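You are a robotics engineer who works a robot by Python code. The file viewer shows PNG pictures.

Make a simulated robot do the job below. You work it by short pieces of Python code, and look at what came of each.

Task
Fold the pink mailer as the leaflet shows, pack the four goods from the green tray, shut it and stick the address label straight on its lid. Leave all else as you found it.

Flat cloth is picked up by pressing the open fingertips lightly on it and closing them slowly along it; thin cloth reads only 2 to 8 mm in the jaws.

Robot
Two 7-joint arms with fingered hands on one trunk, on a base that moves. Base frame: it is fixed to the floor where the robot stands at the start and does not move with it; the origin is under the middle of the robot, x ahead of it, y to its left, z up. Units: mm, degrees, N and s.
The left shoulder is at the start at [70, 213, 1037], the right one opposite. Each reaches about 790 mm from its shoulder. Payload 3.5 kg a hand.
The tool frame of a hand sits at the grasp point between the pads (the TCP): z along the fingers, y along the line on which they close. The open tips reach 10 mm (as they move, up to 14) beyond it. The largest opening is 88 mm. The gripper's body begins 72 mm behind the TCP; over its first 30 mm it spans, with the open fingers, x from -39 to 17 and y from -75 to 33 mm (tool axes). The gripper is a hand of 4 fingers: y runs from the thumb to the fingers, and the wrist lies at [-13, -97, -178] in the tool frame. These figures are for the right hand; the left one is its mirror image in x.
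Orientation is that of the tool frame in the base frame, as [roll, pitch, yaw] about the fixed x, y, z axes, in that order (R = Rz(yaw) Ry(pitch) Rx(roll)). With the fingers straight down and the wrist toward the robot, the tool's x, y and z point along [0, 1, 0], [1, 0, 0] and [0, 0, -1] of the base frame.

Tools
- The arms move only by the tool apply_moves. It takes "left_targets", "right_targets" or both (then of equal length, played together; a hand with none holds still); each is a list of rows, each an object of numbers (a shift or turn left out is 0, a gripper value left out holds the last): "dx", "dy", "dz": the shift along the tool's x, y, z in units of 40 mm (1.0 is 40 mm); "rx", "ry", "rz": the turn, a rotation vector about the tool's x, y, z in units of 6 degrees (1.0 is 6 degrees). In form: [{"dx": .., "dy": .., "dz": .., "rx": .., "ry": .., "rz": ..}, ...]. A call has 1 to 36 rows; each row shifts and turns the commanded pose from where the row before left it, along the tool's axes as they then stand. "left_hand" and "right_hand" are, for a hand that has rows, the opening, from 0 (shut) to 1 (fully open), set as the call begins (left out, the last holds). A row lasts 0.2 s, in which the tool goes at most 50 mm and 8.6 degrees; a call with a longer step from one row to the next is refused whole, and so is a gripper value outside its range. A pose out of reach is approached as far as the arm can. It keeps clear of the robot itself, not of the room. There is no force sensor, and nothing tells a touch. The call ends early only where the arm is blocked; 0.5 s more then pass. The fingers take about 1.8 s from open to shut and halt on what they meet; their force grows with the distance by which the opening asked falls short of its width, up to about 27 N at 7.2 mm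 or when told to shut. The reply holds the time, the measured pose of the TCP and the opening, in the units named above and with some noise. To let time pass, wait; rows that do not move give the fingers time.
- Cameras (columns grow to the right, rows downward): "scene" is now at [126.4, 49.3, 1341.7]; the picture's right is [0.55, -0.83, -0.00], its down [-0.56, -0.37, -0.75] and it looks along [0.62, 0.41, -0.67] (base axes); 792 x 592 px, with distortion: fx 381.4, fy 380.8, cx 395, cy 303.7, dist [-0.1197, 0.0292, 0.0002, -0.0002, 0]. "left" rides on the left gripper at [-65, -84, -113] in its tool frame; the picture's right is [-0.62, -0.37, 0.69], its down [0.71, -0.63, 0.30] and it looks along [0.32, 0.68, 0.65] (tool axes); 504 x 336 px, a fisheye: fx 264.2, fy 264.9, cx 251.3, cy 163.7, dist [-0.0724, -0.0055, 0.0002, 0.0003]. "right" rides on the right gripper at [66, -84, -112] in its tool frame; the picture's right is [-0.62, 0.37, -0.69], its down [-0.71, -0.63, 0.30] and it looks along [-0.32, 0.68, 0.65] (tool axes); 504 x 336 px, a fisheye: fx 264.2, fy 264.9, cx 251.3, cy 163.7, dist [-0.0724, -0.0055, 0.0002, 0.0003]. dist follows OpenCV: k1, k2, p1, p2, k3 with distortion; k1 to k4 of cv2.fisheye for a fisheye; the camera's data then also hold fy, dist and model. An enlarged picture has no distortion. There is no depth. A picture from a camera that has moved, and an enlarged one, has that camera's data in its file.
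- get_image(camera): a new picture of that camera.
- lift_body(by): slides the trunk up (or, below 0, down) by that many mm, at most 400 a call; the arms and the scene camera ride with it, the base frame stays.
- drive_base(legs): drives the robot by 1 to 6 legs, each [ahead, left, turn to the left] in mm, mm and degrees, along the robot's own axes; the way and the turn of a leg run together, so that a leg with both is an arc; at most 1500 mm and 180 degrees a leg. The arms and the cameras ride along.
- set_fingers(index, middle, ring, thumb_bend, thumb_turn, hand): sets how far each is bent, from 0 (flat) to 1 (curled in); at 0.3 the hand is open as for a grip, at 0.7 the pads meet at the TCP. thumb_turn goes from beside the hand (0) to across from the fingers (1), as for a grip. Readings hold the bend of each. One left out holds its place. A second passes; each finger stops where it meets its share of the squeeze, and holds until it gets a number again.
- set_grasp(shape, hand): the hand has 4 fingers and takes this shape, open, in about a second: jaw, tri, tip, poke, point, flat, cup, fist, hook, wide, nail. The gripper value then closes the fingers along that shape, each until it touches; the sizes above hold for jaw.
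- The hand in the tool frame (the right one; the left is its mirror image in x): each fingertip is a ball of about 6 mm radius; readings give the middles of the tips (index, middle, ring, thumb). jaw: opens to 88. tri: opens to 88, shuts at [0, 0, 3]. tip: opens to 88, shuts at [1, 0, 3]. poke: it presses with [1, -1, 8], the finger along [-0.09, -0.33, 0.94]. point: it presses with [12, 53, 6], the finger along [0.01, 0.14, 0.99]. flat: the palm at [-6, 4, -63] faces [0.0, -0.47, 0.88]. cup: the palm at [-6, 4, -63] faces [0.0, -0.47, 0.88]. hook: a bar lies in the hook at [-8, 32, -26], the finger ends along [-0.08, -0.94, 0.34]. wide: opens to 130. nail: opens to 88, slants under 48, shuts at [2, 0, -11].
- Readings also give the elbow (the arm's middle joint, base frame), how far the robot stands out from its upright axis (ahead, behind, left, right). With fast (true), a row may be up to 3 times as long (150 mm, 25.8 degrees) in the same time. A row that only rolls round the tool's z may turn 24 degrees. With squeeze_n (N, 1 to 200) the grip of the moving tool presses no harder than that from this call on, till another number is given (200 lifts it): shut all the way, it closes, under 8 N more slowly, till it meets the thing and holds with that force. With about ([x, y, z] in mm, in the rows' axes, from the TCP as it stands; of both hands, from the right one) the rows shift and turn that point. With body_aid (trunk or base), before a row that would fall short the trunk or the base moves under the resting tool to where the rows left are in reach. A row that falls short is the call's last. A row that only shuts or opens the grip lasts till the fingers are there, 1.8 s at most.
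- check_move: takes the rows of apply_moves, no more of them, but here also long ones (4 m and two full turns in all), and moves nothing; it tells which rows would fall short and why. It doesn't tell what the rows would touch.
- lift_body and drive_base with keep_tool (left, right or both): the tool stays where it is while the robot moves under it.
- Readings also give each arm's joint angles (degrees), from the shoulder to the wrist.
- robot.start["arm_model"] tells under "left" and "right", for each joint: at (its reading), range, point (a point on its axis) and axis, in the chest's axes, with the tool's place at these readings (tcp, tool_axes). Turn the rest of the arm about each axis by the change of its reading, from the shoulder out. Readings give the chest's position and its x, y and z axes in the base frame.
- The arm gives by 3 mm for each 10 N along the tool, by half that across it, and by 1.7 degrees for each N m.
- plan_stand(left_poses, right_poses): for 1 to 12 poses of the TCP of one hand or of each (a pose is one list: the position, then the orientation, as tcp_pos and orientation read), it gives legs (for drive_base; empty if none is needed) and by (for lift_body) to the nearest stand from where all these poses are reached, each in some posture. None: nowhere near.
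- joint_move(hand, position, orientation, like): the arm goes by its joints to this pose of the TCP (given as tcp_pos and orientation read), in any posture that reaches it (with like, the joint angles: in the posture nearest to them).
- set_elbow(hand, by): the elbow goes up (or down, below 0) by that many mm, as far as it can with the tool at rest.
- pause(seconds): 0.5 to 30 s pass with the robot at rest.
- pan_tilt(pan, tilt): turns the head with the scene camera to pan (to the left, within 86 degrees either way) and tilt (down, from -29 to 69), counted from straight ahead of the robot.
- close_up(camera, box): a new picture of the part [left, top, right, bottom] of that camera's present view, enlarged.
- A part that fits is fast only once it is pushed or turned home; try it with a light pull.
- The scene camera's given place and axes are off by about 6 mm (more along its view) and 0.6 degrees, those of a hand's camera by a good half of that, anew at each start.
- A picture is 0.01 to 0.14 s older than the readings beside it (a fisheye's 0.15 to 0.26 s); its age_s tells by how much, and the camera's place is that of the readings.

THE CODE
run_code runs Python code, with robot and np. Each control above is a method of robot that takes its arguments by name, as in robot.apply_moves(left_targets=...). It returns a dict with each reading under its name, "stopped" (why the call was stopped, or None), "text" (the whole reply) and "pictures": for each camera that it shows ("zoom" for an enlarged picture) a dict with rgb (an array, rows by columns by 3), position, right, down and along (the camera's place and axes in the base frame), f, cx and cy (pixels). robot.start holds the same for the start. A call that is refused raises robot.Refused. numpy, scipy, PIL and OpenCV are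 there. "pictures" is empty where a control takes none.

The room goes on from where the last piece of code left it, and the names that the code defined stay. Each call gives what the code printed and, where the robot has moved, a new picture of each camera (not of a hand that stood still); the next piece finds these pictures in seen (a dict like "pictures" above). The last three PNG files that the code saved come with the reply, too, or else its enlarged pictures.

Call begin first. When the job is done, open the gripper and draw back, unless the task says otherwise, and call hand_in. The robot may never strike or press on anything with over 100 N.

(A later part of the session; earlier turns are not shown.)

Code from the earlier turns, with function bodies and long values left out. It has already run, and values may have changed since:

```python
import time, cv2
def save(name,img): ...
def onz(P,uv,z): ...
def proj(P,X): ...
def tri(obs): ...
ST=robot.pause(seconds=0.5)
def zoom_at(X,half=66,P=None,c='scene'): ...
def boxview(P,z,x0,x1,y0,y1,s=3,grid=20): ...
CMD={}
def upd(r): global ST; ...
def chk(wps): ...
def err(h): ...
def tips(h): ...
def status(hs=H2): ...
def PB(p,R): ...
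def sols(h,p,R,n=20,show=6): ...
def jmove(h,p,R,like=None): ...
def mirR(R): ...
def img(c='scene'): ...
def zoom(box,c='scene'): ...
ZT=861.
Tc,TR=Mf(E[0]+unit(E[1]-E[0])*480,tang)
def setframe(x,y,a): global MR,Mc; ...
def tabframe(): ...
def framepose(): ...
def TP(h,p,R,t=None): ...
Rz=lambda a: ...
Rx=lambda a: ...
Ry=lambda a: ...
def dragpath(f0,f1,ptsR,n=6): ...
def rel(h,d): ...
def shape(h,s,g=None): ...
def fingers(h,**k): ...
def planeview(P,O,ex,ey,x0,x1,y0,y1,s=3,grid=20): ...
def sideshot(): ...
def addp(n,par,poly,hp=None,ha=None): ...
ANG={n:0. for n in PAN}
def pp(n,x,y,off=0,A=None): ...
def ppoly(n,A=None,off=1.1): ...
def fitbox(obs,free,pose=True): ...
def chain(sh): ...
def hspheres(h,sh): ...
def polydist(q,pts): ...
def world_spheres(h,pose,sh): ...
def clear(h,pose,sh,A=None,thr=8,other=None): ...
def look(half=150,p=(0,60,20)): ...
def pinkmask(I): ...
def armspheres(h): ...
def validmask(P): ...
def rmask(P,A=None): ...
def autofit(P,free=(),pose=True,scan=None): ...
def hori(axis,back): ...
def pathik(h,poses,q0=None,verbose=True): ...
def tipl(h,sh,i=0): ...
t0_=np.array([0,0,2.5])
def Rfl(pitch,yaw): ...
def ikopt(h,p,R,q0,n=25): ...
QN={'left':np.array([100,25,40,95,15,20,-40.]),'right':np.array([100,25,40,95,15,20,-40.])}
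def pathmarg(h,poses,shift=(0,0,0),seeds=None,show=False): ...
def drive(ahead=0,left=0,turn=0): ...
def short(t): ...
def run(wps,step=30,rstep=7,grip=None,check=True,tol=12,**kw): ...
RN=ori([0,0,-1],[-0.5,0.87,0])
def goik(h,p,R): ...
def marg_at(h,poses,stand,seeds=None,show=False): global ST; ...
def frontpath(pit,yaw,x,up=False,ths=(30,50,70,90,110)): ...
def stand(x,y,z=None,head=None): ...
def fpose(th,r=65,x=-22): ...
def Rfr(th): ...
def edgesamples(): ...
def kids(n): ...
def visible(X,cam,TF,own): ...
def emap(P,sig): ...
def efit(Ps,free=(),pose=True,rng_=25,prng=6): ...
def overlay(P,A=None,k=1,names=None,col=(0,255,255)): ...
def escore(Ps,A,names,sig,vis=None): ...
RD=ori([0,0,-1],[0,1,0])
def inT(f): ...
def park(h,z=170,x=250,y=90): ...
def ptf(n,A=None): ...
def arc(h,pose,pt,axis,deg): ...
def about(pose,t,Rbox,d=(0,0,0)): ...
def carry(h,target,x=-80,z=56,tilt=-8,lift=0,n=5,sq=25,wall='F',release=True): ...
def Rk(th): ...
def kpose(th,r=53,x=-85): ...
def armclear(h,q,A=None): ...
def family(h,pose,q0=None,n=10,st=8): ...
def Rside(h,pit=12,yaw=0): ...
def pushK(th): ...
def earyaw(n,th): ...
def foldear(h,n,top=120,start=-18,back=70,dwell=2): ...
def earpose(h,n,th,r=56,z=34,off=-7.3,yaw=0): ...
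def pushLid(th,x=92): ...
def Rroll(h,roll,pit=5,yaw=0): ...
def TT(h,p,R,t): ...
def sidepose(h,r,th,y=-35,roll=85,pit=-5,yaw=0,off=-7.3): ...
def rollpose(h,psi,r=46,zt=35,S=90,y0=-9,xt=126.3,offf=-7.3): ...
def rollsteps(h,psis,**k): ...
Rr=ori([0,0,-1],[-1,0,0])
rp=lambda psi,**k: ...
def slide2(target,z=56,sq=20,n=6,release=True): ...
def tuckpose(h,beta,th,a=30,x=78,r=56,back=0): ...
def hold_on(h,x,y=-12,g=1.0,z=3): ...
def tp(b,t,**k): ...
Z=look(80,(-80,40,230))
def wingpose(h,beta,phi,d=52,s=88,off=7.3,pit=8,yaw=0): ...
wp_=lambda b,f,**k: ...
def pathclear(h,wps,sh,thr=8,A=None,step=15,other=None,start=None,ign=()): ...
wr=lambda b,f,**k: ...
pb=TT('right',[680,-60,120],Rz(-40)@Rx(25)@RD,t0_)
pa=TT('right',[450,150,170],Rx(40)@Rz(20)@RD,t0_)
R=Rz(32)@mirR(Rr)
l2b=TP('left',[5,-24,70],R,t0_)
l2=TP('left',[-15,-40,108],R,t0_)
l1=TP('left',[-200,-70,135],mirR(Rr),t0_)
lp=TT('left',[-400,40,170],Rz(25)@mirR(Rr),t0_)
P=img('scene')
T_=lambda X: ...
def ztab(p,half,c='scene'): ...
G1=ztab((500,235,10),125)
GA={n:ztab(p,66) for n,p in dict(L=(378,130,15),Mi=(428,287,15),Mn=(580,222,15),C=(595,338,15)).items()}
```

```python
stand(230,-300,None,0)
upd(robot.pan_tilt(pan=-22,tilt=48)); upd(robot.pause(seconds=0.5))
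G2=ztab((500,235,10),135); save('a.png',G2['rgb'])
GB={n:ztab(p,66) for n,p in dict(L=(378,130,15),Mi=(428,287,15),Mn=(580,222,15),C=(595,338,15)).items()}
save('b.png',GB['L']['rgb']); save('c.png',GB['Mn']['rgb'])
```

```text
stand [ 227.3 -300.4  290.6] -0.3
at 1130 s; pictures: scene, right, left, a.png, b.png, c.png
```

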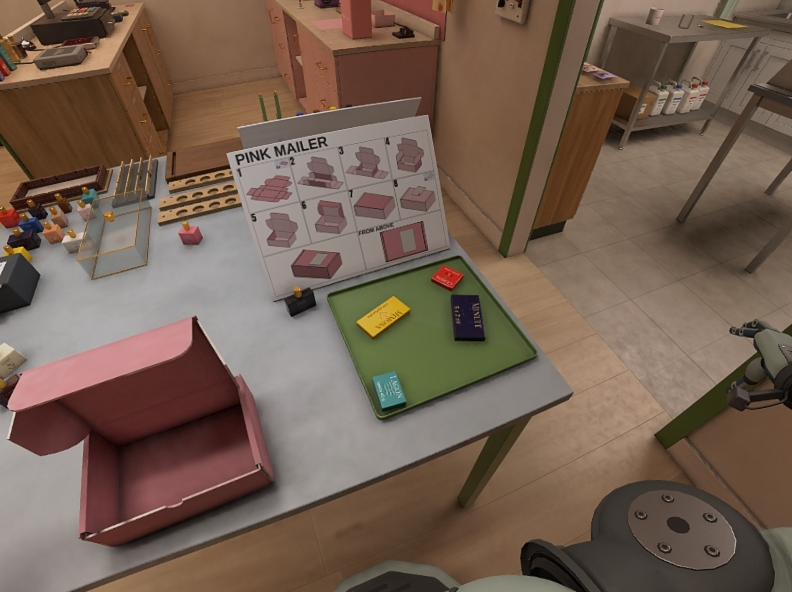

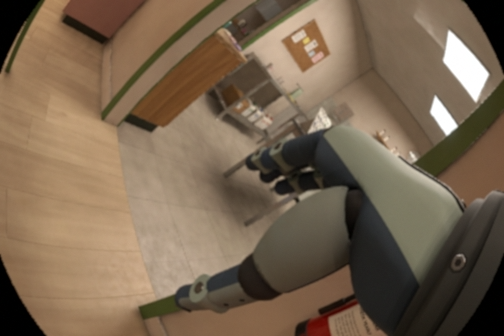

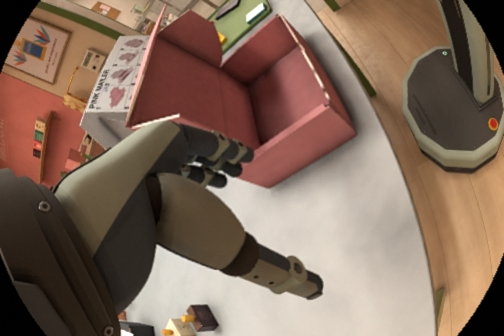

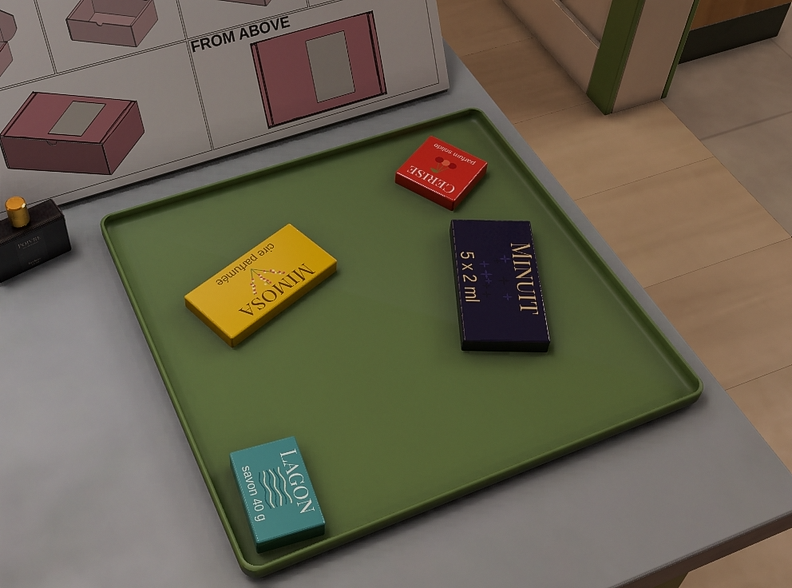

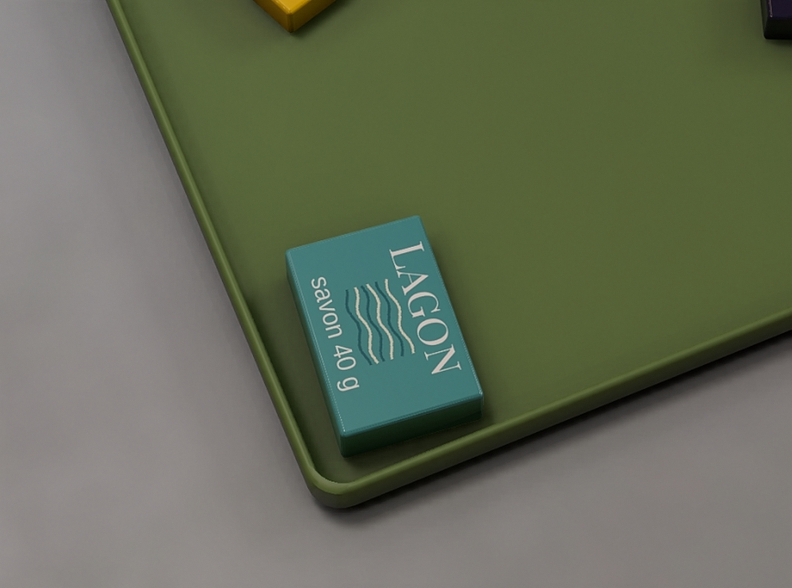

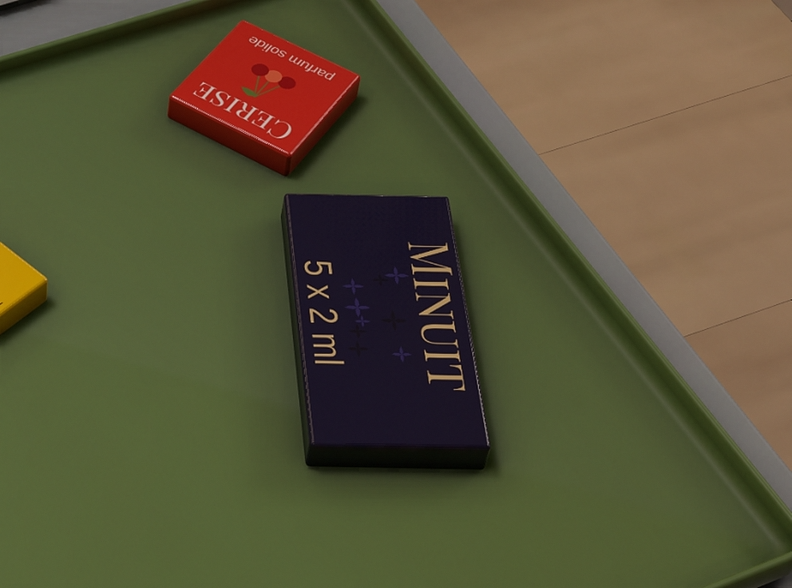

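```python
def tr2(Pa,ua,Pb,ub):
    X,r=tri([(Pa,[ua]),(Pb,[ub])]); return T_(X),r
D={'L':(GA['L'],[(283,270),(392,223),(497,365),(380,420)],GB['L'],[(287,251),(419,215),(483,396),(341,436)]),
'Lb':(GA['L'],[(382,443),(494,388)],GB['L'],[(343,456),(482,416)]),
'Mn':(GA['Mn'],[(273,224),(415,209),(513,411),(357,430)],GB['Mn'],[(286,194),(448,196),(490,446),(310,444)]),
'Mnb':(GA['Mn'],[(355,452),(507,434)],GB['Mn'],[(307,466),(484,469)]),
'C':(GA['Mn'],[(191,82),(307,116),(267,189),(145,153)],GB['Mn'],[(242,20),(360,75),(290,154),(169,96)]),
'Cb':(GA['Mn'],[(263,211),(143,175)],GB['Mn'],[(286,175),(168,117)]),
'Mi':(G1,[(272,242),(328,270),(248,354),(190,322)],G2,[(291,223),(337,259),(232,335),(184,296)]),
'Mib':(G1,[(248,365)],G2,[(233,346)]),
'rim':(G1,[(84,263),(414,118),(701,341),(331,563)],G2,[(102,221),(474,109),(701,388),(250,567)])}
GO={}
for n,(Pa,ua,Pb,ub) in D.items():
    X=np.array([tr2(Pa,a_,Pb,b_)[0] for a_,b_ in zip(ua,ub)]); print(n,X.round(1).tolist(),[tr2(Pa,a_,Pb,b_)[1][0] for a_,b_ in zip(ua,ub)]); GO[n]=X
```

```text
L [[352.7, 153.5, 15.7], [393.6, 150.7, 14.7], [387.8, 89.0, 16.9], [346.9, 93.4, 14.8]] [0.0, 0.0, 0.3, 0.0]
Lb [[346.5, 91.1, 6.1], [387.6, 88.3, 5.7]] [0.4, 0.0]
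Mn [[569.0, 276.1, 14.1], [620.6, 252.9, 15.3], [578.1, 154.1, 14.9], [525.7, 177.1, 13.5]] [0.2, 0.3, 0.1, 0.0]
Mnb [[524.7, 174.9, 4.7], [577.7, 153.2, 3.6]] [0.2, 0.0]
C [[593.9, 359.6, 16.2], [622.1, 318.9, 14.3], [578.4, 291.5, 15.9], [551.5, 334.8, 14.9]] [0.3, 0.1, 0.1, 0.1]
Cb [[578.4, 291.7, 4.4], [552.7, 335.8, 2.2]] [0.3, 0.4]
Mi [[459.9, 319.8, 10.8], [476.4, 273.6, 12.9], [384.5, 237.9, 13.4], [364.6, 278.7, 17.6]] [0.1, 0.1, 0.5, 0.0]
Mib [[384.3, 236.8, 2.9]] [0.2]
rim [[331.8, 370.6, 13.3], [649.9, 388.6, 2.0], [649.4, 86.6, 13.5], [338.5, 81.7, 13.1]] [0.1, 0.1, 0.3, 0.0]
at 1130 s; pictures: none, as the robot has not moved
```

```python
def rectfit(X):
    c=X.mean(0); e=np.roll(X,-1,0)-X; l=np.linalg.norm(e[:,:2],axis=1)
    d0=(e[0]-e[2])[:2]/2; d1=(e[1]-e[3])[:2]/2
    a=np.angle((d0[0]+1j*d0[1])**4+(d1[0]+1j*d1[1])**4,deg=True)/4
    return c[:2].round(1),round(np.linalg.norm(d0),1),round(np.degrees(np.arctan2(d0[1],d0[0])),1),round(np.linalg.norm(d1),1),round(np.degrees(np.arctan2(d1[1],d1[0])),1)
for n in ('L','Mn','C','Mi'):
    Pa,ua,Pb,ub=D[n]; print(n,rectfit(T_(onz(Pb,ub,ZT+15))),rectfit(T_(onz(Pa,ua,ZT+15))))
def vlen(P,ut,ub,zt=15):
    Xt=onz(P,[ut],ZT+zt)[0]; zs=np.arange(-10,15,0.25); e=[np.linalg.norm(proj(P,np.array([Xt[0],Xt[1],ZT+z]))[0]-ub) for z in zs]; return zs[np.argmin(e)]
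print(vlen(GA['L'],(380,420),(382,443)),vlen(GA['Mn'],(357,430),(355,452)),vlen(GA['Mn'],(267,189),(263,211)),vlen(G1,(248,354),(248,365)),vlen(GB['L'],(341,436),(343,456)))
save('a.png',inT(lambda:boxview(GB['L'],ZT+14,320,420,70,170,7,10)))
Zw=look(220,(0,30,100)); efit([Zw],free=['Lid','T','F'],pose=True,prng=2,rng_=5); save('b.png',overlay(Zw))
for y,g in [(24,0.63),(-15,0.74),(-12,0.74),(-16,0.68)]: print(y,g,clear('right',PB([40,y,13],RD),g,thr=8))
print(clear('right',PB([-38,-15,12],RD),'shut'),clear('right',PB([-38,16,12],RD),'shut'))
```

```text
L (array([370.4, 121.9]), np.float64(41.2), np.float64(-4.9), np.float64(61.1), np.float64(-95.3)) (array([370.5, 122. ]), np.float64(41.4), np.float64(-4.5), np.float64(60.7), np.float64(-95.1))
Mn (array([573.1, 214.9]), np.float64(57.2), np.float64(-22.8), np.float64(108.4), np.float64(-113.5)) (array([572.9, 214.5]), np.float64(57.5), np.float64(-22.8), np.float64(107.9), np.float64(-113.6))
C (array([586.7, 326.7]), np.float64(50.6), np.float64(-57.5), np.float64(50.4), np.float64(-148.6)) (array([586.7, 326.3]), np.float64(50.2), np.float64(-57.2), np.float64(50.1), np.float64(-148.8))
Mi (array([420.8, 276.5]), np.float64(47.3), np.float64(-67.4), np.float64(98.8), np.float64(-159.2)) (array([420.4, 276.3]), np.float64(48.0), np.float64(-68.3), np.float64(98.2), np.float64(-158.7))
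2.5 3.75 3.25 3.75 2.5
pose [ 33.9 118.3   3.2] {'Lid': 6.5, 'T': 72.0, 'F': 84.0}
24 0.63 {'base': ('midtip', 1.7), 'K': ('mid1', 2.8), 'table': ('midtip', 4.0)}
-15 0.74 {'base': ('midtip', 1.7), 'table': ('midtip', 4.0)}
-12 0.74 {'base': ('midtip', 1.7), 'table': ('midtip', 4.0)}
-16 0.68 {'base': ('midtip', 1.7), 'table': ('midtip', 4.0)}
{'base': ('thtip', 0.2), 'table': ('thtip', 2.5)} {'base': ('thtip', 0.2), 'table': ('thtip', 2.5)}
at 1133 s; pictures: a.png, b.png
```

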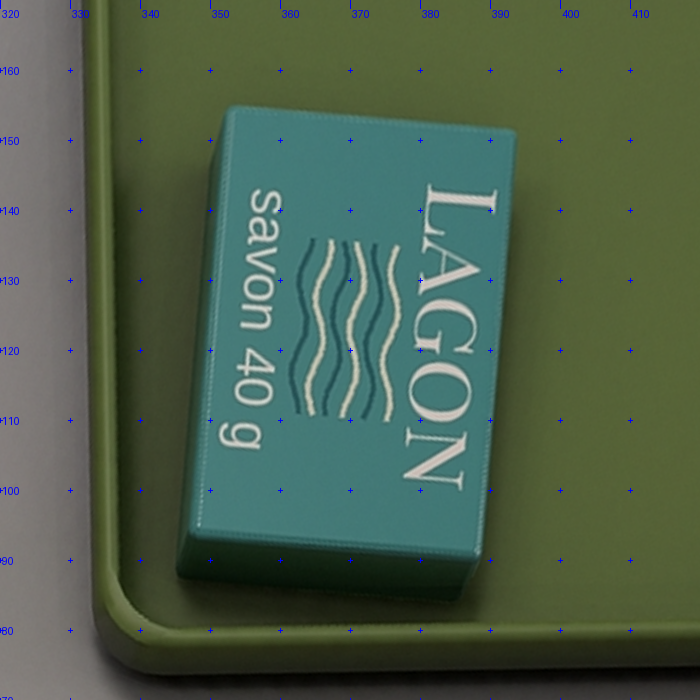

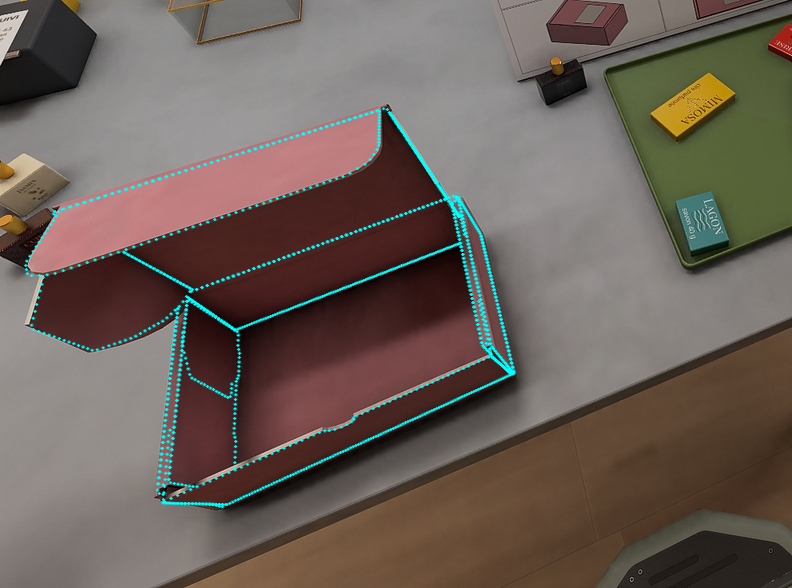

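```python
IT={'Mi':dict(c=(420.6,276.4),w=47.5,l=98.5,yaw=21.5,to=(-38,23)),
    'L':dict(c=(370.4,121.9),w=41.2,l=61,yaw=85,to=(55,26)),
    'Mn':dict(c=(573,214.8),w=57.3,l=108,yaw=66.7,to=(34,-15)),
    'C':dict(c=(586.7,326.5),w=50.4,l=50.4,yaw=32,to=(-56,-17))}
def gp(n,z,dx=0,dy=0):
    it=IT[n]; R=Rz(it['yaw'])@RD; return TT('right',[it['c'][0]+dx,it['c'][1]+dy,z],R,[-4,0,0])
def bp(x,y,z,yaw=0): return TP('right',[x,y,z],Rz(yaw)@RD,[-4,0,0])
def route(n):
    x,y=IT[n]['to']
    return [TT('right',[300,170,112],Rz(10)@RD,[-4,0,0]),bp(200,-30,112),bp(160,-58,112),bp(min(x+10,50),-58,112),bp(x,-28,105),bp(x,-12,55),bp(x,y,24),bp(x,y,14)]
for st in [(227,-300,290,0),(260,-320,290,0),(260,-320,340,0),(260,-330,240,0),(230,-340,290,0),(200,-360,290,0),(260,-330,290,15)]:
    print(st,[marg_at('right',[gp(n,14),gp(n,112)]+route(n),st) for n in IT])
for n in IT: print(n,pathclear('right',route(n),(IT[n]['w']+3)/88,12,start=gp(n,112),ign=('base','table','tray')))
```

```text
(227, -300, 290, 0) [-49, -8, -11, -59]
(260, -320, 290, 0) [-64, -21, -24, -75]
(260, -320, 340, 0) [-65, -25, -28, -75]
(260, -330, 240, 0) [-61, -15, -18, -73]
(230, -340, 290, 0) [-44, -2, -5, -55]
(200, -360, 290, 0) [-25, 5, 3, -4]
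(260, -330, 290, 15) [-20, 5, 3, -29]
Mi {'K': (('mid1', 5.0), [-42.0, 23.0, 14.0])}
L {'K': (('mid1', 3.4), [51.0, 26.0, 14.0])}
Mn {}
C {}
at 1133 s; pictures: none, as the robot has not moved
```

```python
print([j['range'] for j in robot.start['arm_model']['right']['joints']] if 'joints' in robot.start['arm_model']['right'] else robot.start['arm_model']['right'])
for n in ('Mi','C'): marg_at('right',[gp(n,14),gp(n,112)]+route(n),(227,-300,290,0),show=True)
```

```text
{'at': [161.11, -6.01, -50.14, 77.39, -62.39, -40.51, 20.73], 'range': [[-66.0, 170.0], [-23.0, 147.0], [-147.0, 147.0], [2.0, 144.0], [-84.0, 84.0], [-115.0, 115.0], [-172.0, 172.0]], 'point': [[67.9, -145.9, 0.2], [67.9, -213.4, 0.2], [96.2, -204.1, 83.6], [180.7, -204.7, 274.3], [338.0, -356.9, 319.0], [406.2, -340.3, 301.8], [439.4, -340.2, 257.9]], 'axis': [[0.0, -1.0, -0.0005], [0.9468, 0.0001, -0.3218], [0.32, 0.1043, 0.9416], [0.7052, 0.6375, -0.3103], [-0.1742, -0.2685, -0.9474], [0.2823, -0.9353, 0.2131], [0.604, 0.0007, -0.797]], 'slides': [False, False, False, False, False, False, False], 'tcp': [503.6, -327.5, 124.2], 'tool_axes': [[-0.0002, 1.0, 0.0008], [1.0, 0.0002, 0.0028], [0.0028, 0.0008, -1.0]]}
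  48 [103.7  42.9  59.   95.1  35.6  10.4 -61.1] elb [ 581.2 -153.3  331.4]
  41 [119.6  42.   56.6  97.5  43.4   0.9 -54.4] elb [ 577.  -170.6  393. ]
  22 [127.7  21.9  58.9 121.6  56.5  15.   -3.7] elb [ 485.9 -145.4  452.2]
  16 [134.9   1.2  63.8 127.8  62.6   9.9  29.8] elb [ 378.7 -154.2  490.5]
  15 [137.5  -7.7  68.5 126.5  63.8   5.9  38.5] elb [ 331.3 -166.8  496.4]
  -49 [111.4 -20.   88.6  92.4  81.   15.4  18. ] elb [ 272.1 -117.   387.8]
  60 [106.   43.9  37.8  62.5  15.1 -28.3 -79.6] elb [ 589.9 -161.3  330.7]
  50 [120.3  43.5  35.5  65.2  24.3 -34.1 -79.1] elb [ 588.5 -177.4  383.9]
  22 [131.4  19.6  54.1 122.   51.7  14.   -2.4] elb [ 475.6 -152.1  466.8]
  16 [136.2   0.6  62.7 127.9  60.9   9.6  30.1] elb [ 375.4 -158.3  494.7]
  15 [137.8  -7.8  68.3 126.6  63.4   5.9  38.5] elb [ 330.7 -167.9  497.3]
  -59 [108.4 -20.   90.5  90.7  81.   18.3  15.3] elb [ 272.3 -112.5  375.3]
at 1133 s; pictures: none, as the robot has not moved
```

```python
for st in [(130,-340,290,0),(130,-370,290,0),(160,-360,290,0),(160,-360,240,0),(100,-340,240,0),(180,-350,260,10),(130,-340,340,0)]:
    print(st,[marg_at('right',[gp(n,14),gp(n,112)]+route(n),st) for n in IT])
```

```text
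(130, -340, 290, 0) [3, 10, 10, -14]
(130, -370, 290, 0) [3, 16, 13, -36]
(160, -360, 290, 0) [-4, 11, 8, -17]
(160, -360, 240, 0) [-6, 12, 8, -11]
(100, -340, 240, 0) [6, 8, 8, -23]
(180, -350, 260, 10) [3, 10, 10, 2]
(130, -340, 340, 0) [2, 11, 10, -24]
at 1133 s; pictures: none, as the robot has not moved
```

```python
def route(n):
    x,y=IT[n]['to']; xe=max(min(x,45),25)
    return [TT('right',[300,170,112],Rz(10)@RD,[-4,0,0]),bp(200,-30,112),bp(160,-58,112),bp(xe+20,-56,112),bp(xe,-30,105),bp(xe,-12,55),bp(x,y-5*(y>0),32),bp(x,y,24)]
print([marg_at('right',[gp(n,14),gp(n,112)]+route(n),(140,-350,290,2)) for n in IT])
stand(140,-350,None,2)
upd(robot.pan_tilt(pan=-12,tilt=48))
def pick1(n,z=13.5,dg=15,via=()):
    g=(IT[n]['w']+dg)/88; h='right'
    run({h:list(via)+[gp(n,100)]},grip={h:g},step=35); run({h:[gp(n,34)]},step=18); run({h:[CMD[h]]})
    t=inT(lambda:tips(h)); print('tips',t,'gap',ST['right_finger_gap'],'err',inT(lambda:err(h))[0]); return t
t=pick1('Mi',via=[TT('right',[560,120,150],Rz(0)@RD,t0_)])
Z=ztab((420,276,20),66); save('a.png',Z['rgb'])
```

```text
[3, 11, 11, -12]
stand [ 141.6 -352.4  290.2] 2.1
Traceback (most recent call last):
  File "code135", line 11, in <module>
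    t=pick1('Mi',via=[TT('right',[560,120,150],Rz(0)@RD,t0_)])
  File "code135", line 9, in pick1
    run({h:list(via)+[gp(n,100)]},grip={h:g},step=35); run({h:[gp(n,34)]},step=18); run({h:[CMD[h]]})
    ~~~^^^^^^^^^^^^^^^^^^^^^^^^^^^^^^^^^^^^^^^^^^^^^^
  File "code35", line 8, in run
    if 'fall short' in t: raise RuntimeError('precheck: '+short(t))
                          ^^^^^^^^^^^^^^^^^^^^^^^^^^^^^^^^^^^^^^^^^
RuntimeError: precheck: right hand would fall short: row 1, 2 (row 1: joint 2, 3 at its end (1 is at the shoulder); short by 25.0 mm and 3.0 degrees; another posture of the arm reaches the last pose; with body_aid the robot looks for a place from which the rows are in reach)
at 1139 s; pictures: scene, right, left
```

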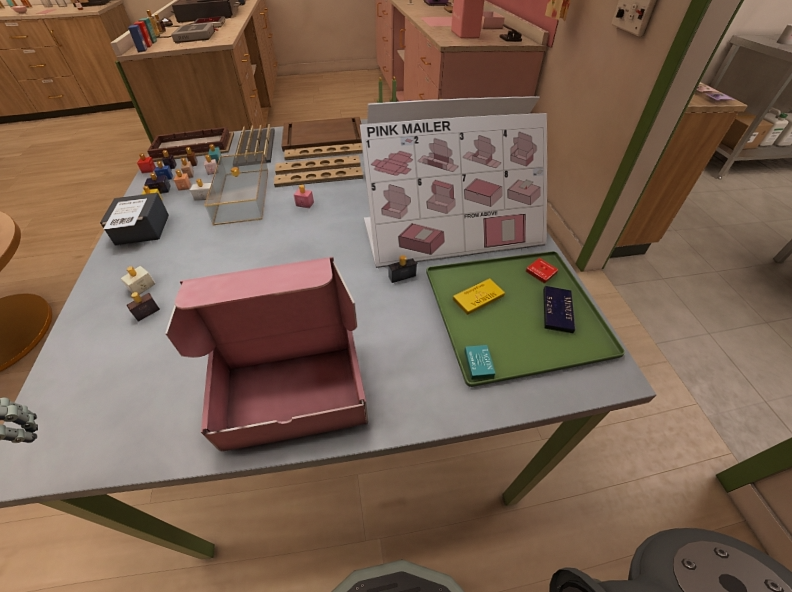

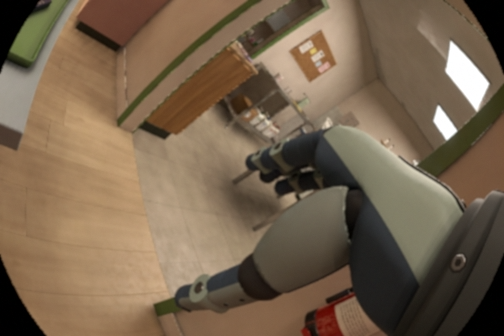

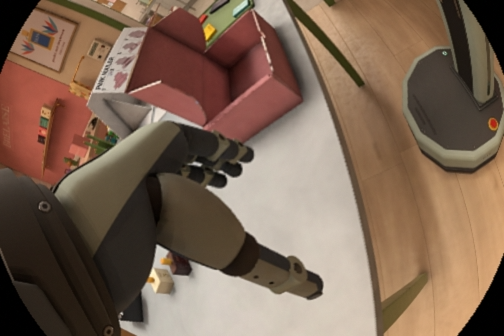

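```python
status(); print(QN)
inT(lambda:sols('right',[560,120,200],Rz(20)@RD,30,8));
```

```text
left tcp [-343.4 -105.   173.4] err [-0.  -0.1  0. ] [0. 0. 0.] gap 86.1 bend [0.31, 0.3, 0.29, 0.29, 0.97] 
   q [159.6  30.5 -51.7  97.9 -56.3 -55.5 -80.6] elb [-298.8 -300.3  512.3] 
   tips [[-295.7, -92.6, 171.0], [-299.3, -79.3, 169.5], [-303.8, -65.6, 173.5], [-391.0, -123.1, 173.1]]
right tcp [ 725.1 -286.9  122.8] err [-0.  -0.1  0. ] [0. 0. 0.] gap 80.9 bend [0.31, 0.3, 0.3, 0.35, 0.97] 
   q [ 57.4 146.3  80.9 123.6  -6.   14.4 -72.7] elb [ 479.2 -609.8  410.2] 
   tips [[753.4, -251.7, 140.1], [764.6, -260.9, 141.3], [773.5, -270.5, 144.2], [693.5, -318.6, 101.3]]
{'left': array([100.,  25.,  40.,  95.,  15.,  20., -40.]), 'right': array([100.,  25.,  40.,  95.,  15.,  20., -40.])}
right 22 [148.3  12.6 -57.2  99.1 -60.  -19.9 -32.3] elbow [ 433.7 -110.4  523.6]
right 17 [153.4  15.8 -51.5 100.5 -50.8 -23.1 -36. ] elbow [ 448.3 -131.5  531.8]
right 16 [143.6  10.3 -62.3  97.8 -67.6 -16.6 -29.4] elbow [422.8 -92.4 513.5]
right 9 [149.9  80.7  54.1  96.3  75.1 -12.8 -89.5] elbow [ 636.8 -214.4  344.1]
right 8 [162.4  22.9 -41.4 102.5 -32.4 -27.6 -43.8] elbow [ 480.3 -170.2  536.8]
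right 6 [163.7  78.4  36.5  97.2  70.3 -15.3 -87.8] elbow [ 635.3 -221.   357.8]
right 6 [164.4  24.9 -39.1 102.9 -27.8 -28.4 -45.8] elbow [ 488.8 -179.   535.7]
right 5 [135.8   7.4 -70.9  95.4 -79.2 -10.4 -25.4] elbow [408.9 -65.  492.3]
at 1139 s; pictures: none, as the robot has not moved
```

```python
inT(lambda:jmove('right',[540,140,150],Rz(30)@RD,like=[120,50,57,97,43,1,-65]))
print(ST['right_joints'] if 'right_joints' in ST else [k for k in ST])
t=pick1('Mi')
Z=ztab((420,276,20),66); save('a.png',Z['rgb'])
```

```text
['stopped', 'text', 'time', 'left_tcp_pos', 'left_orientation', 'left_finger_gap', 'left_shape', 'left_bend', 'left_fingertips', 'left_joint angles', 'left_elbow', 'right_tcp_pos', 'right_orientation', 'right_finger_gap', 'right_shape', 'right_bend', 'right_fingertips', 'right_joint angles', 'right_elbow', 'trunk travel left (down, up)', 'robot x, y, heading', 'stands out', 'chest position', 'chest axes', 'head pan, tilt', 'pictures']
tips [[398.7 307.4  30.1]
 [410.7 313.7  31.3]
 [424.2 318.6  33.8]
 [431.3 240.1  31.9]] gap 61.6 err [0.2 0.2 0. ]
at 1149 s; pictures: scene, right, a.png
```

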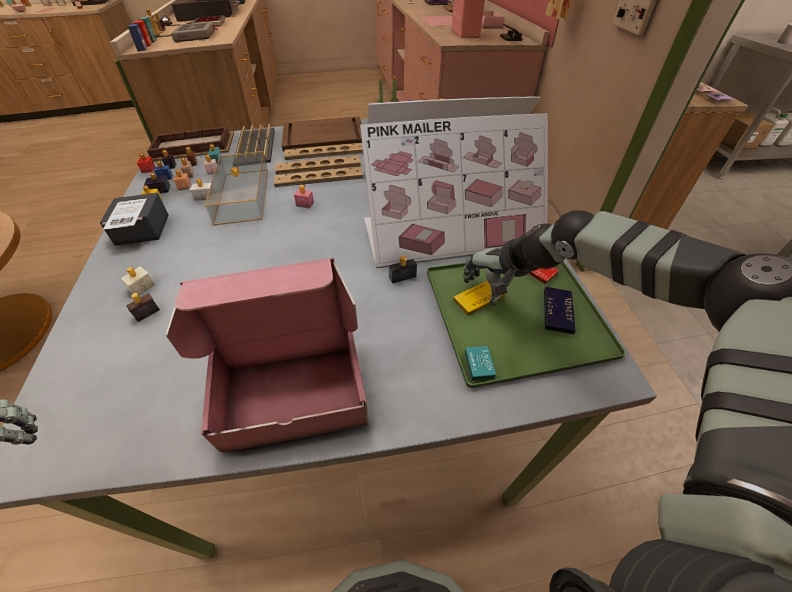

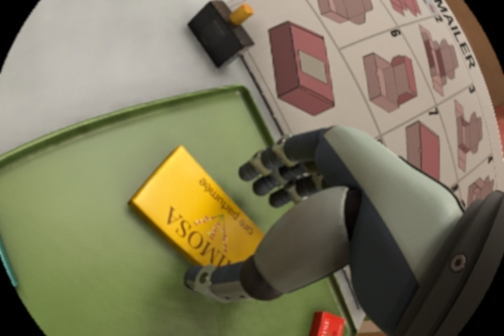

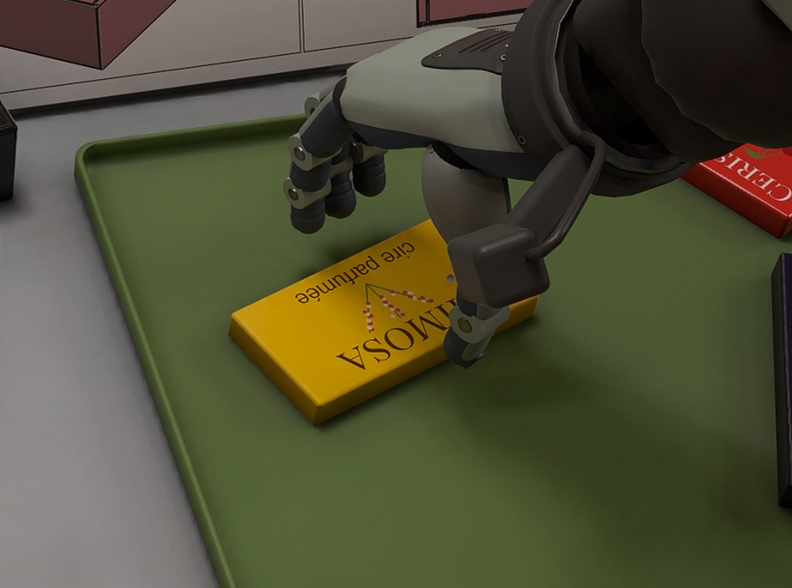

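```python
def pick2(n,z=14,sq=14,dx=0,dy=0):
    h='right'; run({h:[gp(n,z,dx,dy)]},step=5); print('down',inT(lambda:tips(h))[:,2],inT(lambda:err(h))[0])
    run({h:[CMD[h]]},grip={h:0},squeeze_n=sq); run({h:[CMD[h]]})
    print('gap',ST['right_finger_gap'],inT(lambda:tips(h)),inT(lambda:err(h))[0])
    run({h:[gp(n,z+24,dx,dy)]},step=6); print('gap',ST['right_finger_gap'])
    Z=ztab((*IT[n]['c'],30),66); save('a.png',Z['rgb']); return Z
Z=pick2('Mi')
```

```text
down [10.1 11.3 13.8 11.9] [ 1.3 -0.4  0. ]
gap 43.2 [[402.5 299.9  11. ]
 [417.3 304.8  10.5]
 [429.7 309.5  13.9]
 [428.  247.1  11.5]] [ 1.1 -0.4  0.1]
gap 43.3
at 1153 s; pictures: scene, right, a.png
```

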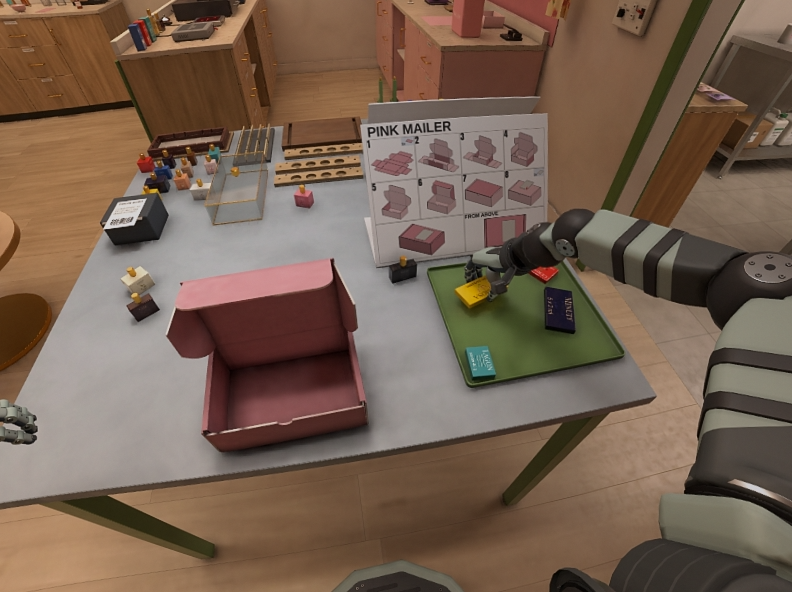

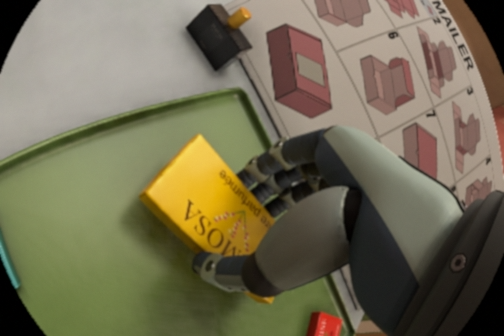

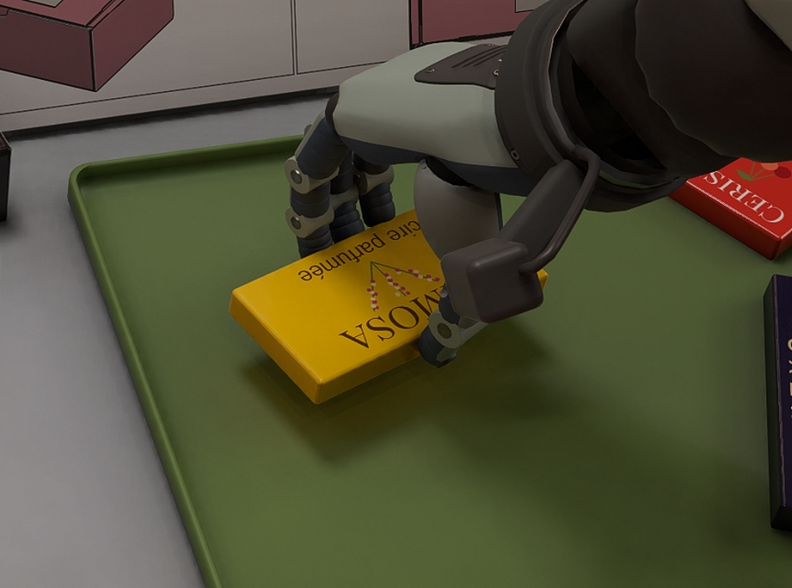

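```python
n='Mi'; h='right'
Zw=look(220,(0,30,100)); efit([Zw],free=['Lid'],pose=True,prng=2,rng_=4)
rt=route(n); print(pathclear(h,[gp(n,112)]+rt,0.55,12,ign=('base','table','tray')))
print(short(chk({h:[gp(n,112)]+rt})))
run({h:[gp(n,112)]+rt[:4]},step=25)
print(ST['right_finger_gap'])
run({h:rt[4:]},step=12)
print(ST['right_finger_gap'],tips(h),err(h)[0])
Z=look(100,(0,0,20)); save('a.png',np.clip(Z['rgb']*1.4,0,255))
```

```text
pose [ 33.5 120.7   3.5] {'Lid': 7.0}
{'K': (('mid1', 6.1), [-42.0, 23.0, 24.0])}
every row is in reach
43.2
43.7 [[-46.8  53.5  20. ]
 [-33.2  52.7  20.6]
 [-18.4  52.2  23. ]
 [-41.8  -5.2  20.8]] [ 0.2  1.2 -0.9]
at 1162 s; pictures: scene, right, a.png
```

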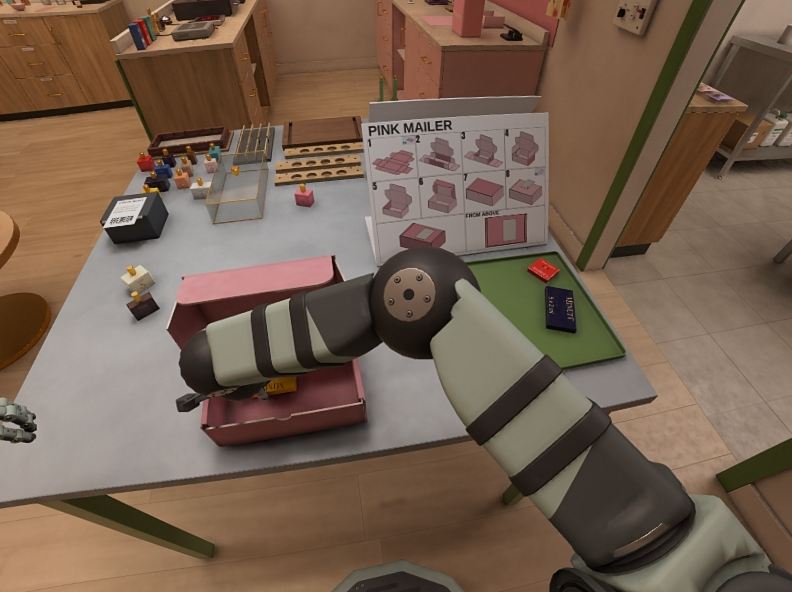

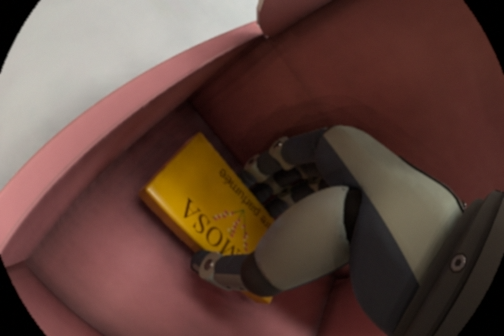

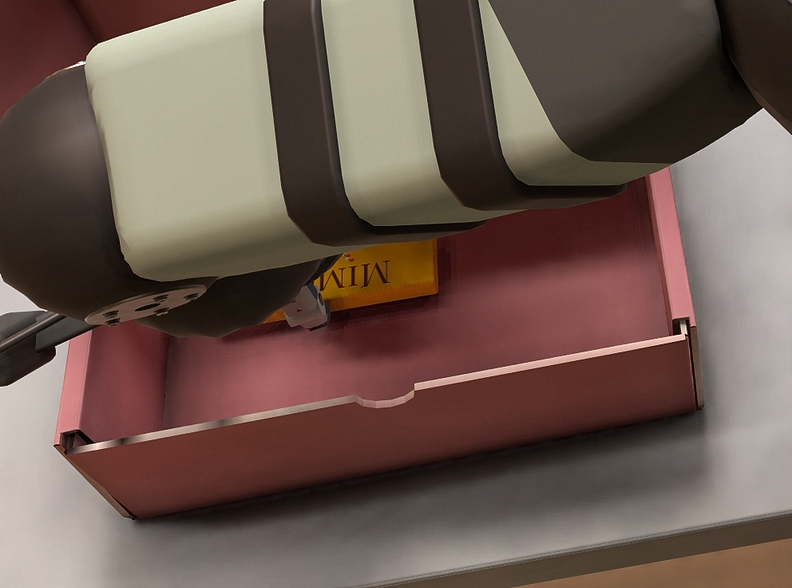

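```python
def place(n,z=13.6):
    h='right'; x,y=IT[n]['to']; run({h:[bp(x,y,z)]},step=3); run({h:[CMD[h]]}); print('down',tips(h)[:,2],err(h)[0])
    run({h:[CMD[h]]},grip={h:(IT[n]['w']+4)/88}); print('gap',ST['right_finger_gap'],tips(h)[:,1])
    run({h:[bp(x,y,32)]},step=5)
place('Mi')
print(clear(h,bp(-33,-23,13),'shut'),clear(h,bp(-33,-23,32),'shut'))
run({h:[bp(-33,0,34)]},step=10); run({h:[bp(-33,-22,34)]},grip={h:0.02},step=5); run({h:[CMD[h]]})
print(tips(h))
P=img('right'); save('a.png',cv2.resize(np.clip(P['rgb']*1.3,0,255),None,fx=2,fy=2))
```

```text
down [ 9.   9.6 12.9 10.6] [-0.3  1.2 -1.5]
gap 52.9 [57.3 57.1 55.9 -9.6]
{'base': ('thtip', 1.2), 'table': ('thtip', 3.5)} {}
[[-42.6 -14.6  29.6]
 [-27.5 -14.5  31.5]
 [-15.3 -14.2  32.5]
 [-37.5 -28.5  31.1]]
at 1170 s; pictures: scene, right, a.png
```

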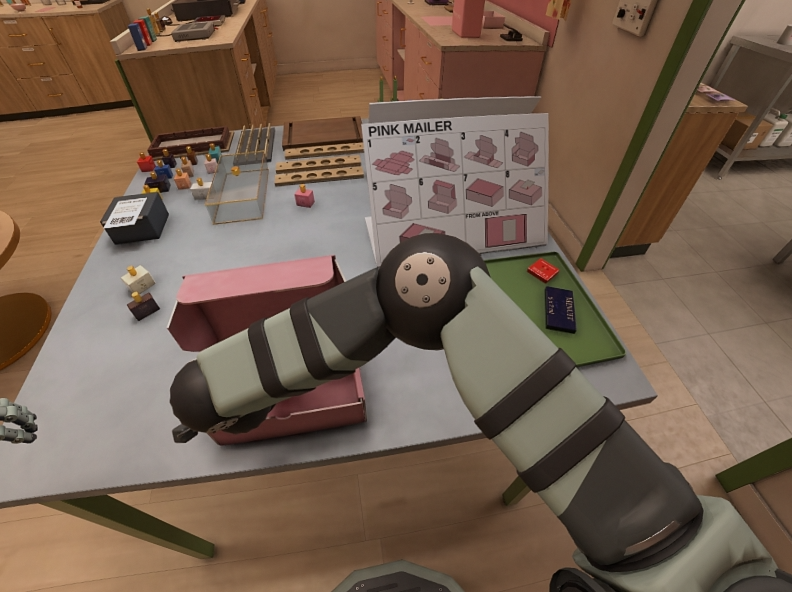

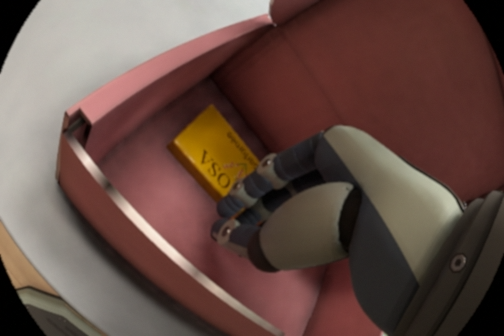

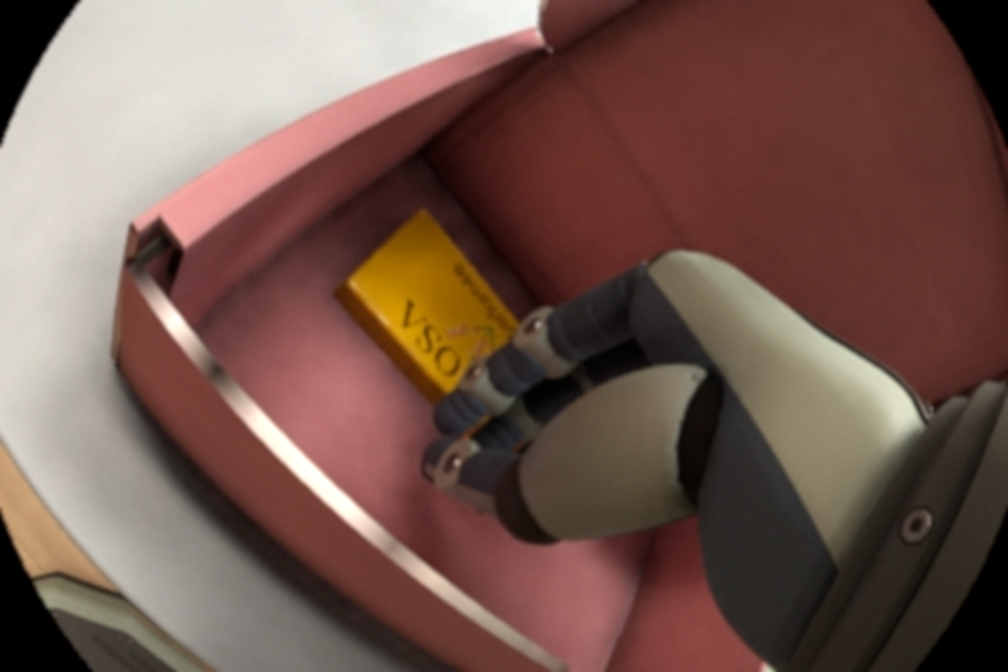

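```python
run({h:[bp(-35,-23,14.5)]},step=5); print(tips(h),err(h)[0])
run({h:[bp(-35,5,14.5)]},step=3); print(tips(h),err(h)[0])
run({h:[bp(-35,-8,16),bp(-30,-15,40)]},step=6)
out=[bp(25,-15,55),bp(25,-30,105),bp(45,-56,112),bp(160,-58,112),bp(200,-30,112)]
run({h:out},step=25)
n='L'
run({h:[gp(n,100)]},grip={h:0.62},step=30)
Zw=look(220,(0,30,100)); efit([Zw],free=['Lid'],pose=True,prng=2,rng_=4)
Z=look(100,(0,0,20)); save('a.png',np.clip(boxview(Z,ZT+14.3,-125,125,-90,90,3.5,20)*1.5,0,255))
```

```text
[[-43.9 -16.1  10.6]
 [-30.4 -17.1  12.3]
 [-16.6 -15.6  13.5]
 [-38.9 -30.   12.1]] [-0.1 -0.2  0.5]
[[-43.2  13.6  11.7]
 [-29.7  12.5  13.4]
 [-15.9  14.1  14.6]
 [-38.3  -1.1  13.1]] [0.6 1.4 1.6]
pose [ 31.5 129.7   1.8] {'Lid': 7.5}
at 1183 s; pictures: scene, right, a.png
```

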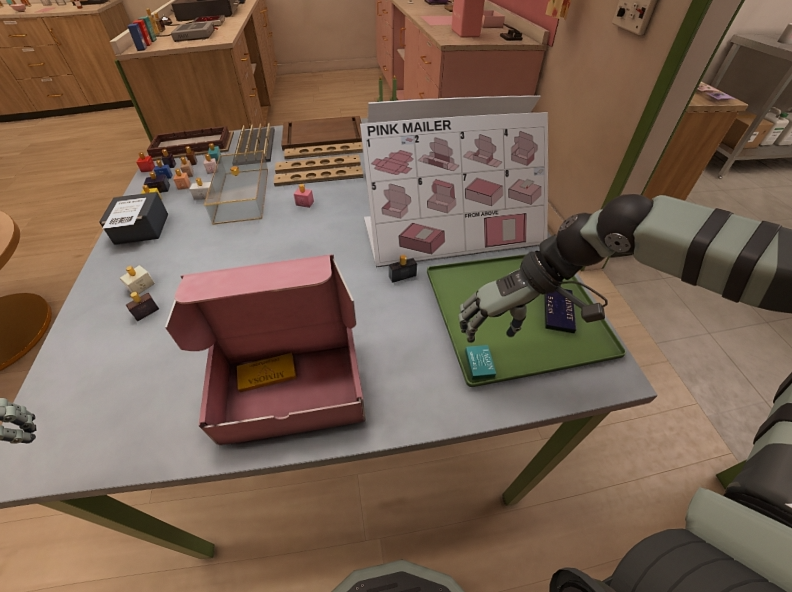

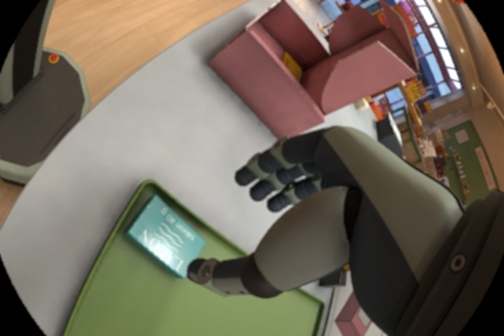

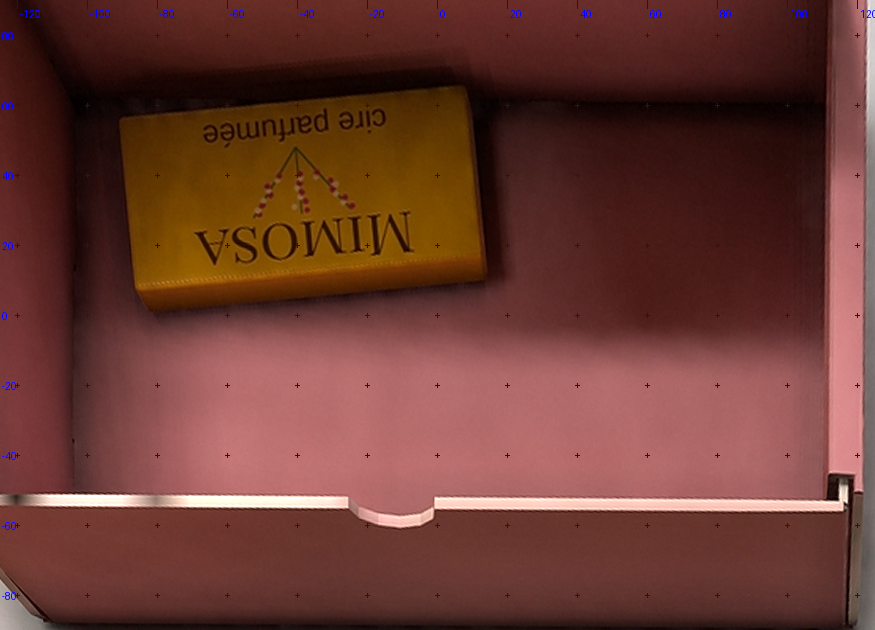

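```python
n='L'
run({h:[gp(n,24,dx=5,dy=-0.4)]},step=15); run({h:[CMD[h]]})
t=inT(lambda:tips(h)); print(t,ST['right_finger_gap'])
Z=ztab((355,122,15),45); I=Z['rgb'].copy()
for p in t:
    u,v=proj(Z,Tc+TR@p)[0]; cv2.circle(I,(int(u),int(v)),3,(255,0,255),-1)
    u,v=proj(Z,Tc+TR@np.array([p[0],p[1],14.5]))[0]; cv2.circle(I,(int(u),int(v)),3,(0,255,255),-1)
save('a.png',I)
```

```text
[[339.9 114.2  19.5]
 [340.5 128.8  19.9]
 [342.7 142.3  23.3]
 [407.2 113.6  20.2]] 54.8
at 1185 s; pictures: scene, right, a.png
```

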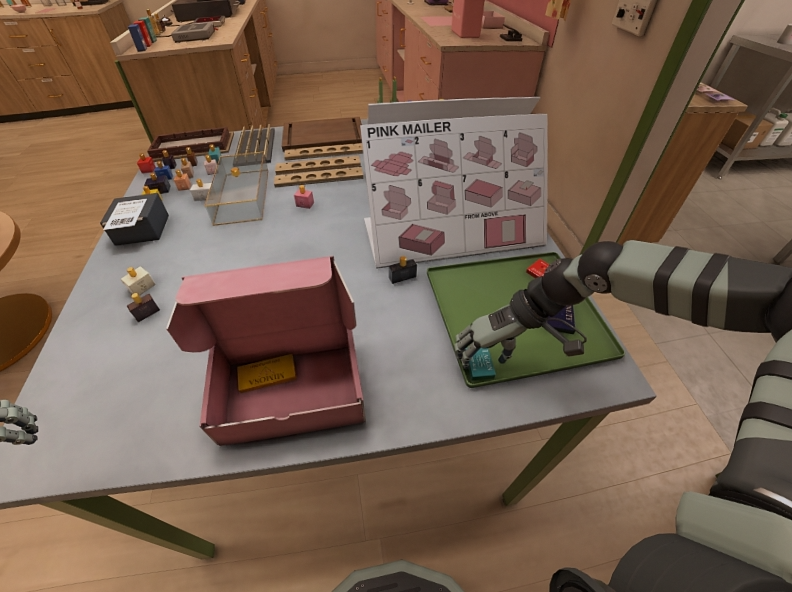

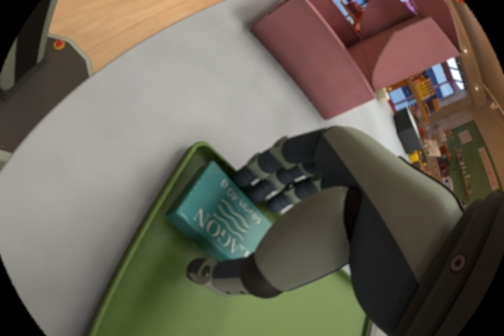

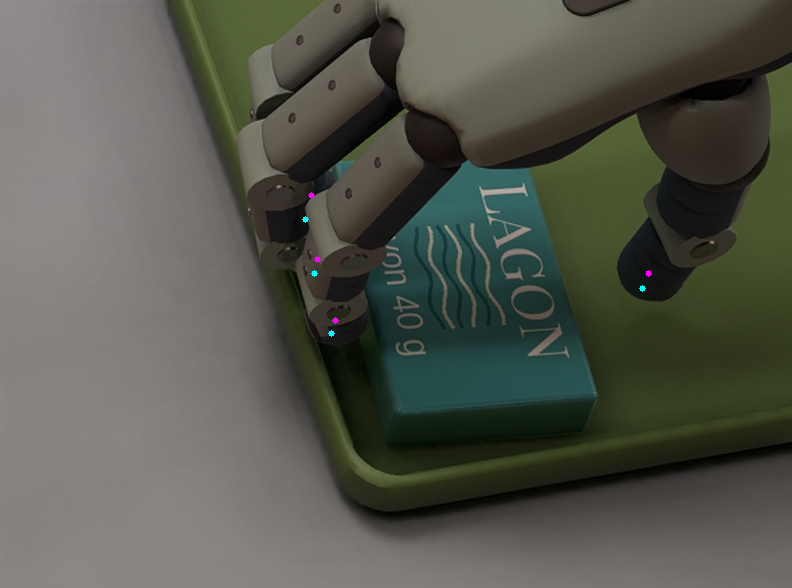

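```python
run({h:[gp(n,24,dx=7.5,dy=-0.6)]},step=3); run({h:[gp(n,18.5,dx=7.5,dy=-0.6)]},step=2); print(inT(lambda:tips(h)),inT(lambda:err(h))[0])
Z=pick2('L',z=14.3,dx=9.5,dy=-0.8)
```

```text
[[343.6 115.5  14.1]
 [344.2 130.1  14.5]
 [346.4 143.6  17.9]
 [411.  115.   14.8]] [-0.7  0.9 -0.8]
down [ 9.5  9.9 13.3 10.2] [-1.5  1.9 -1.2]
gap 35.0 [[354.7 115.8   8.5]
 [356.2 131.2  10.2]
 [357.2 143.8  13. ]
 [405.  115.8   9.7]] [-1.4  1.7 -1.3]
gap 34.1
at 1190 s; pictures: scene, right, a.png
```

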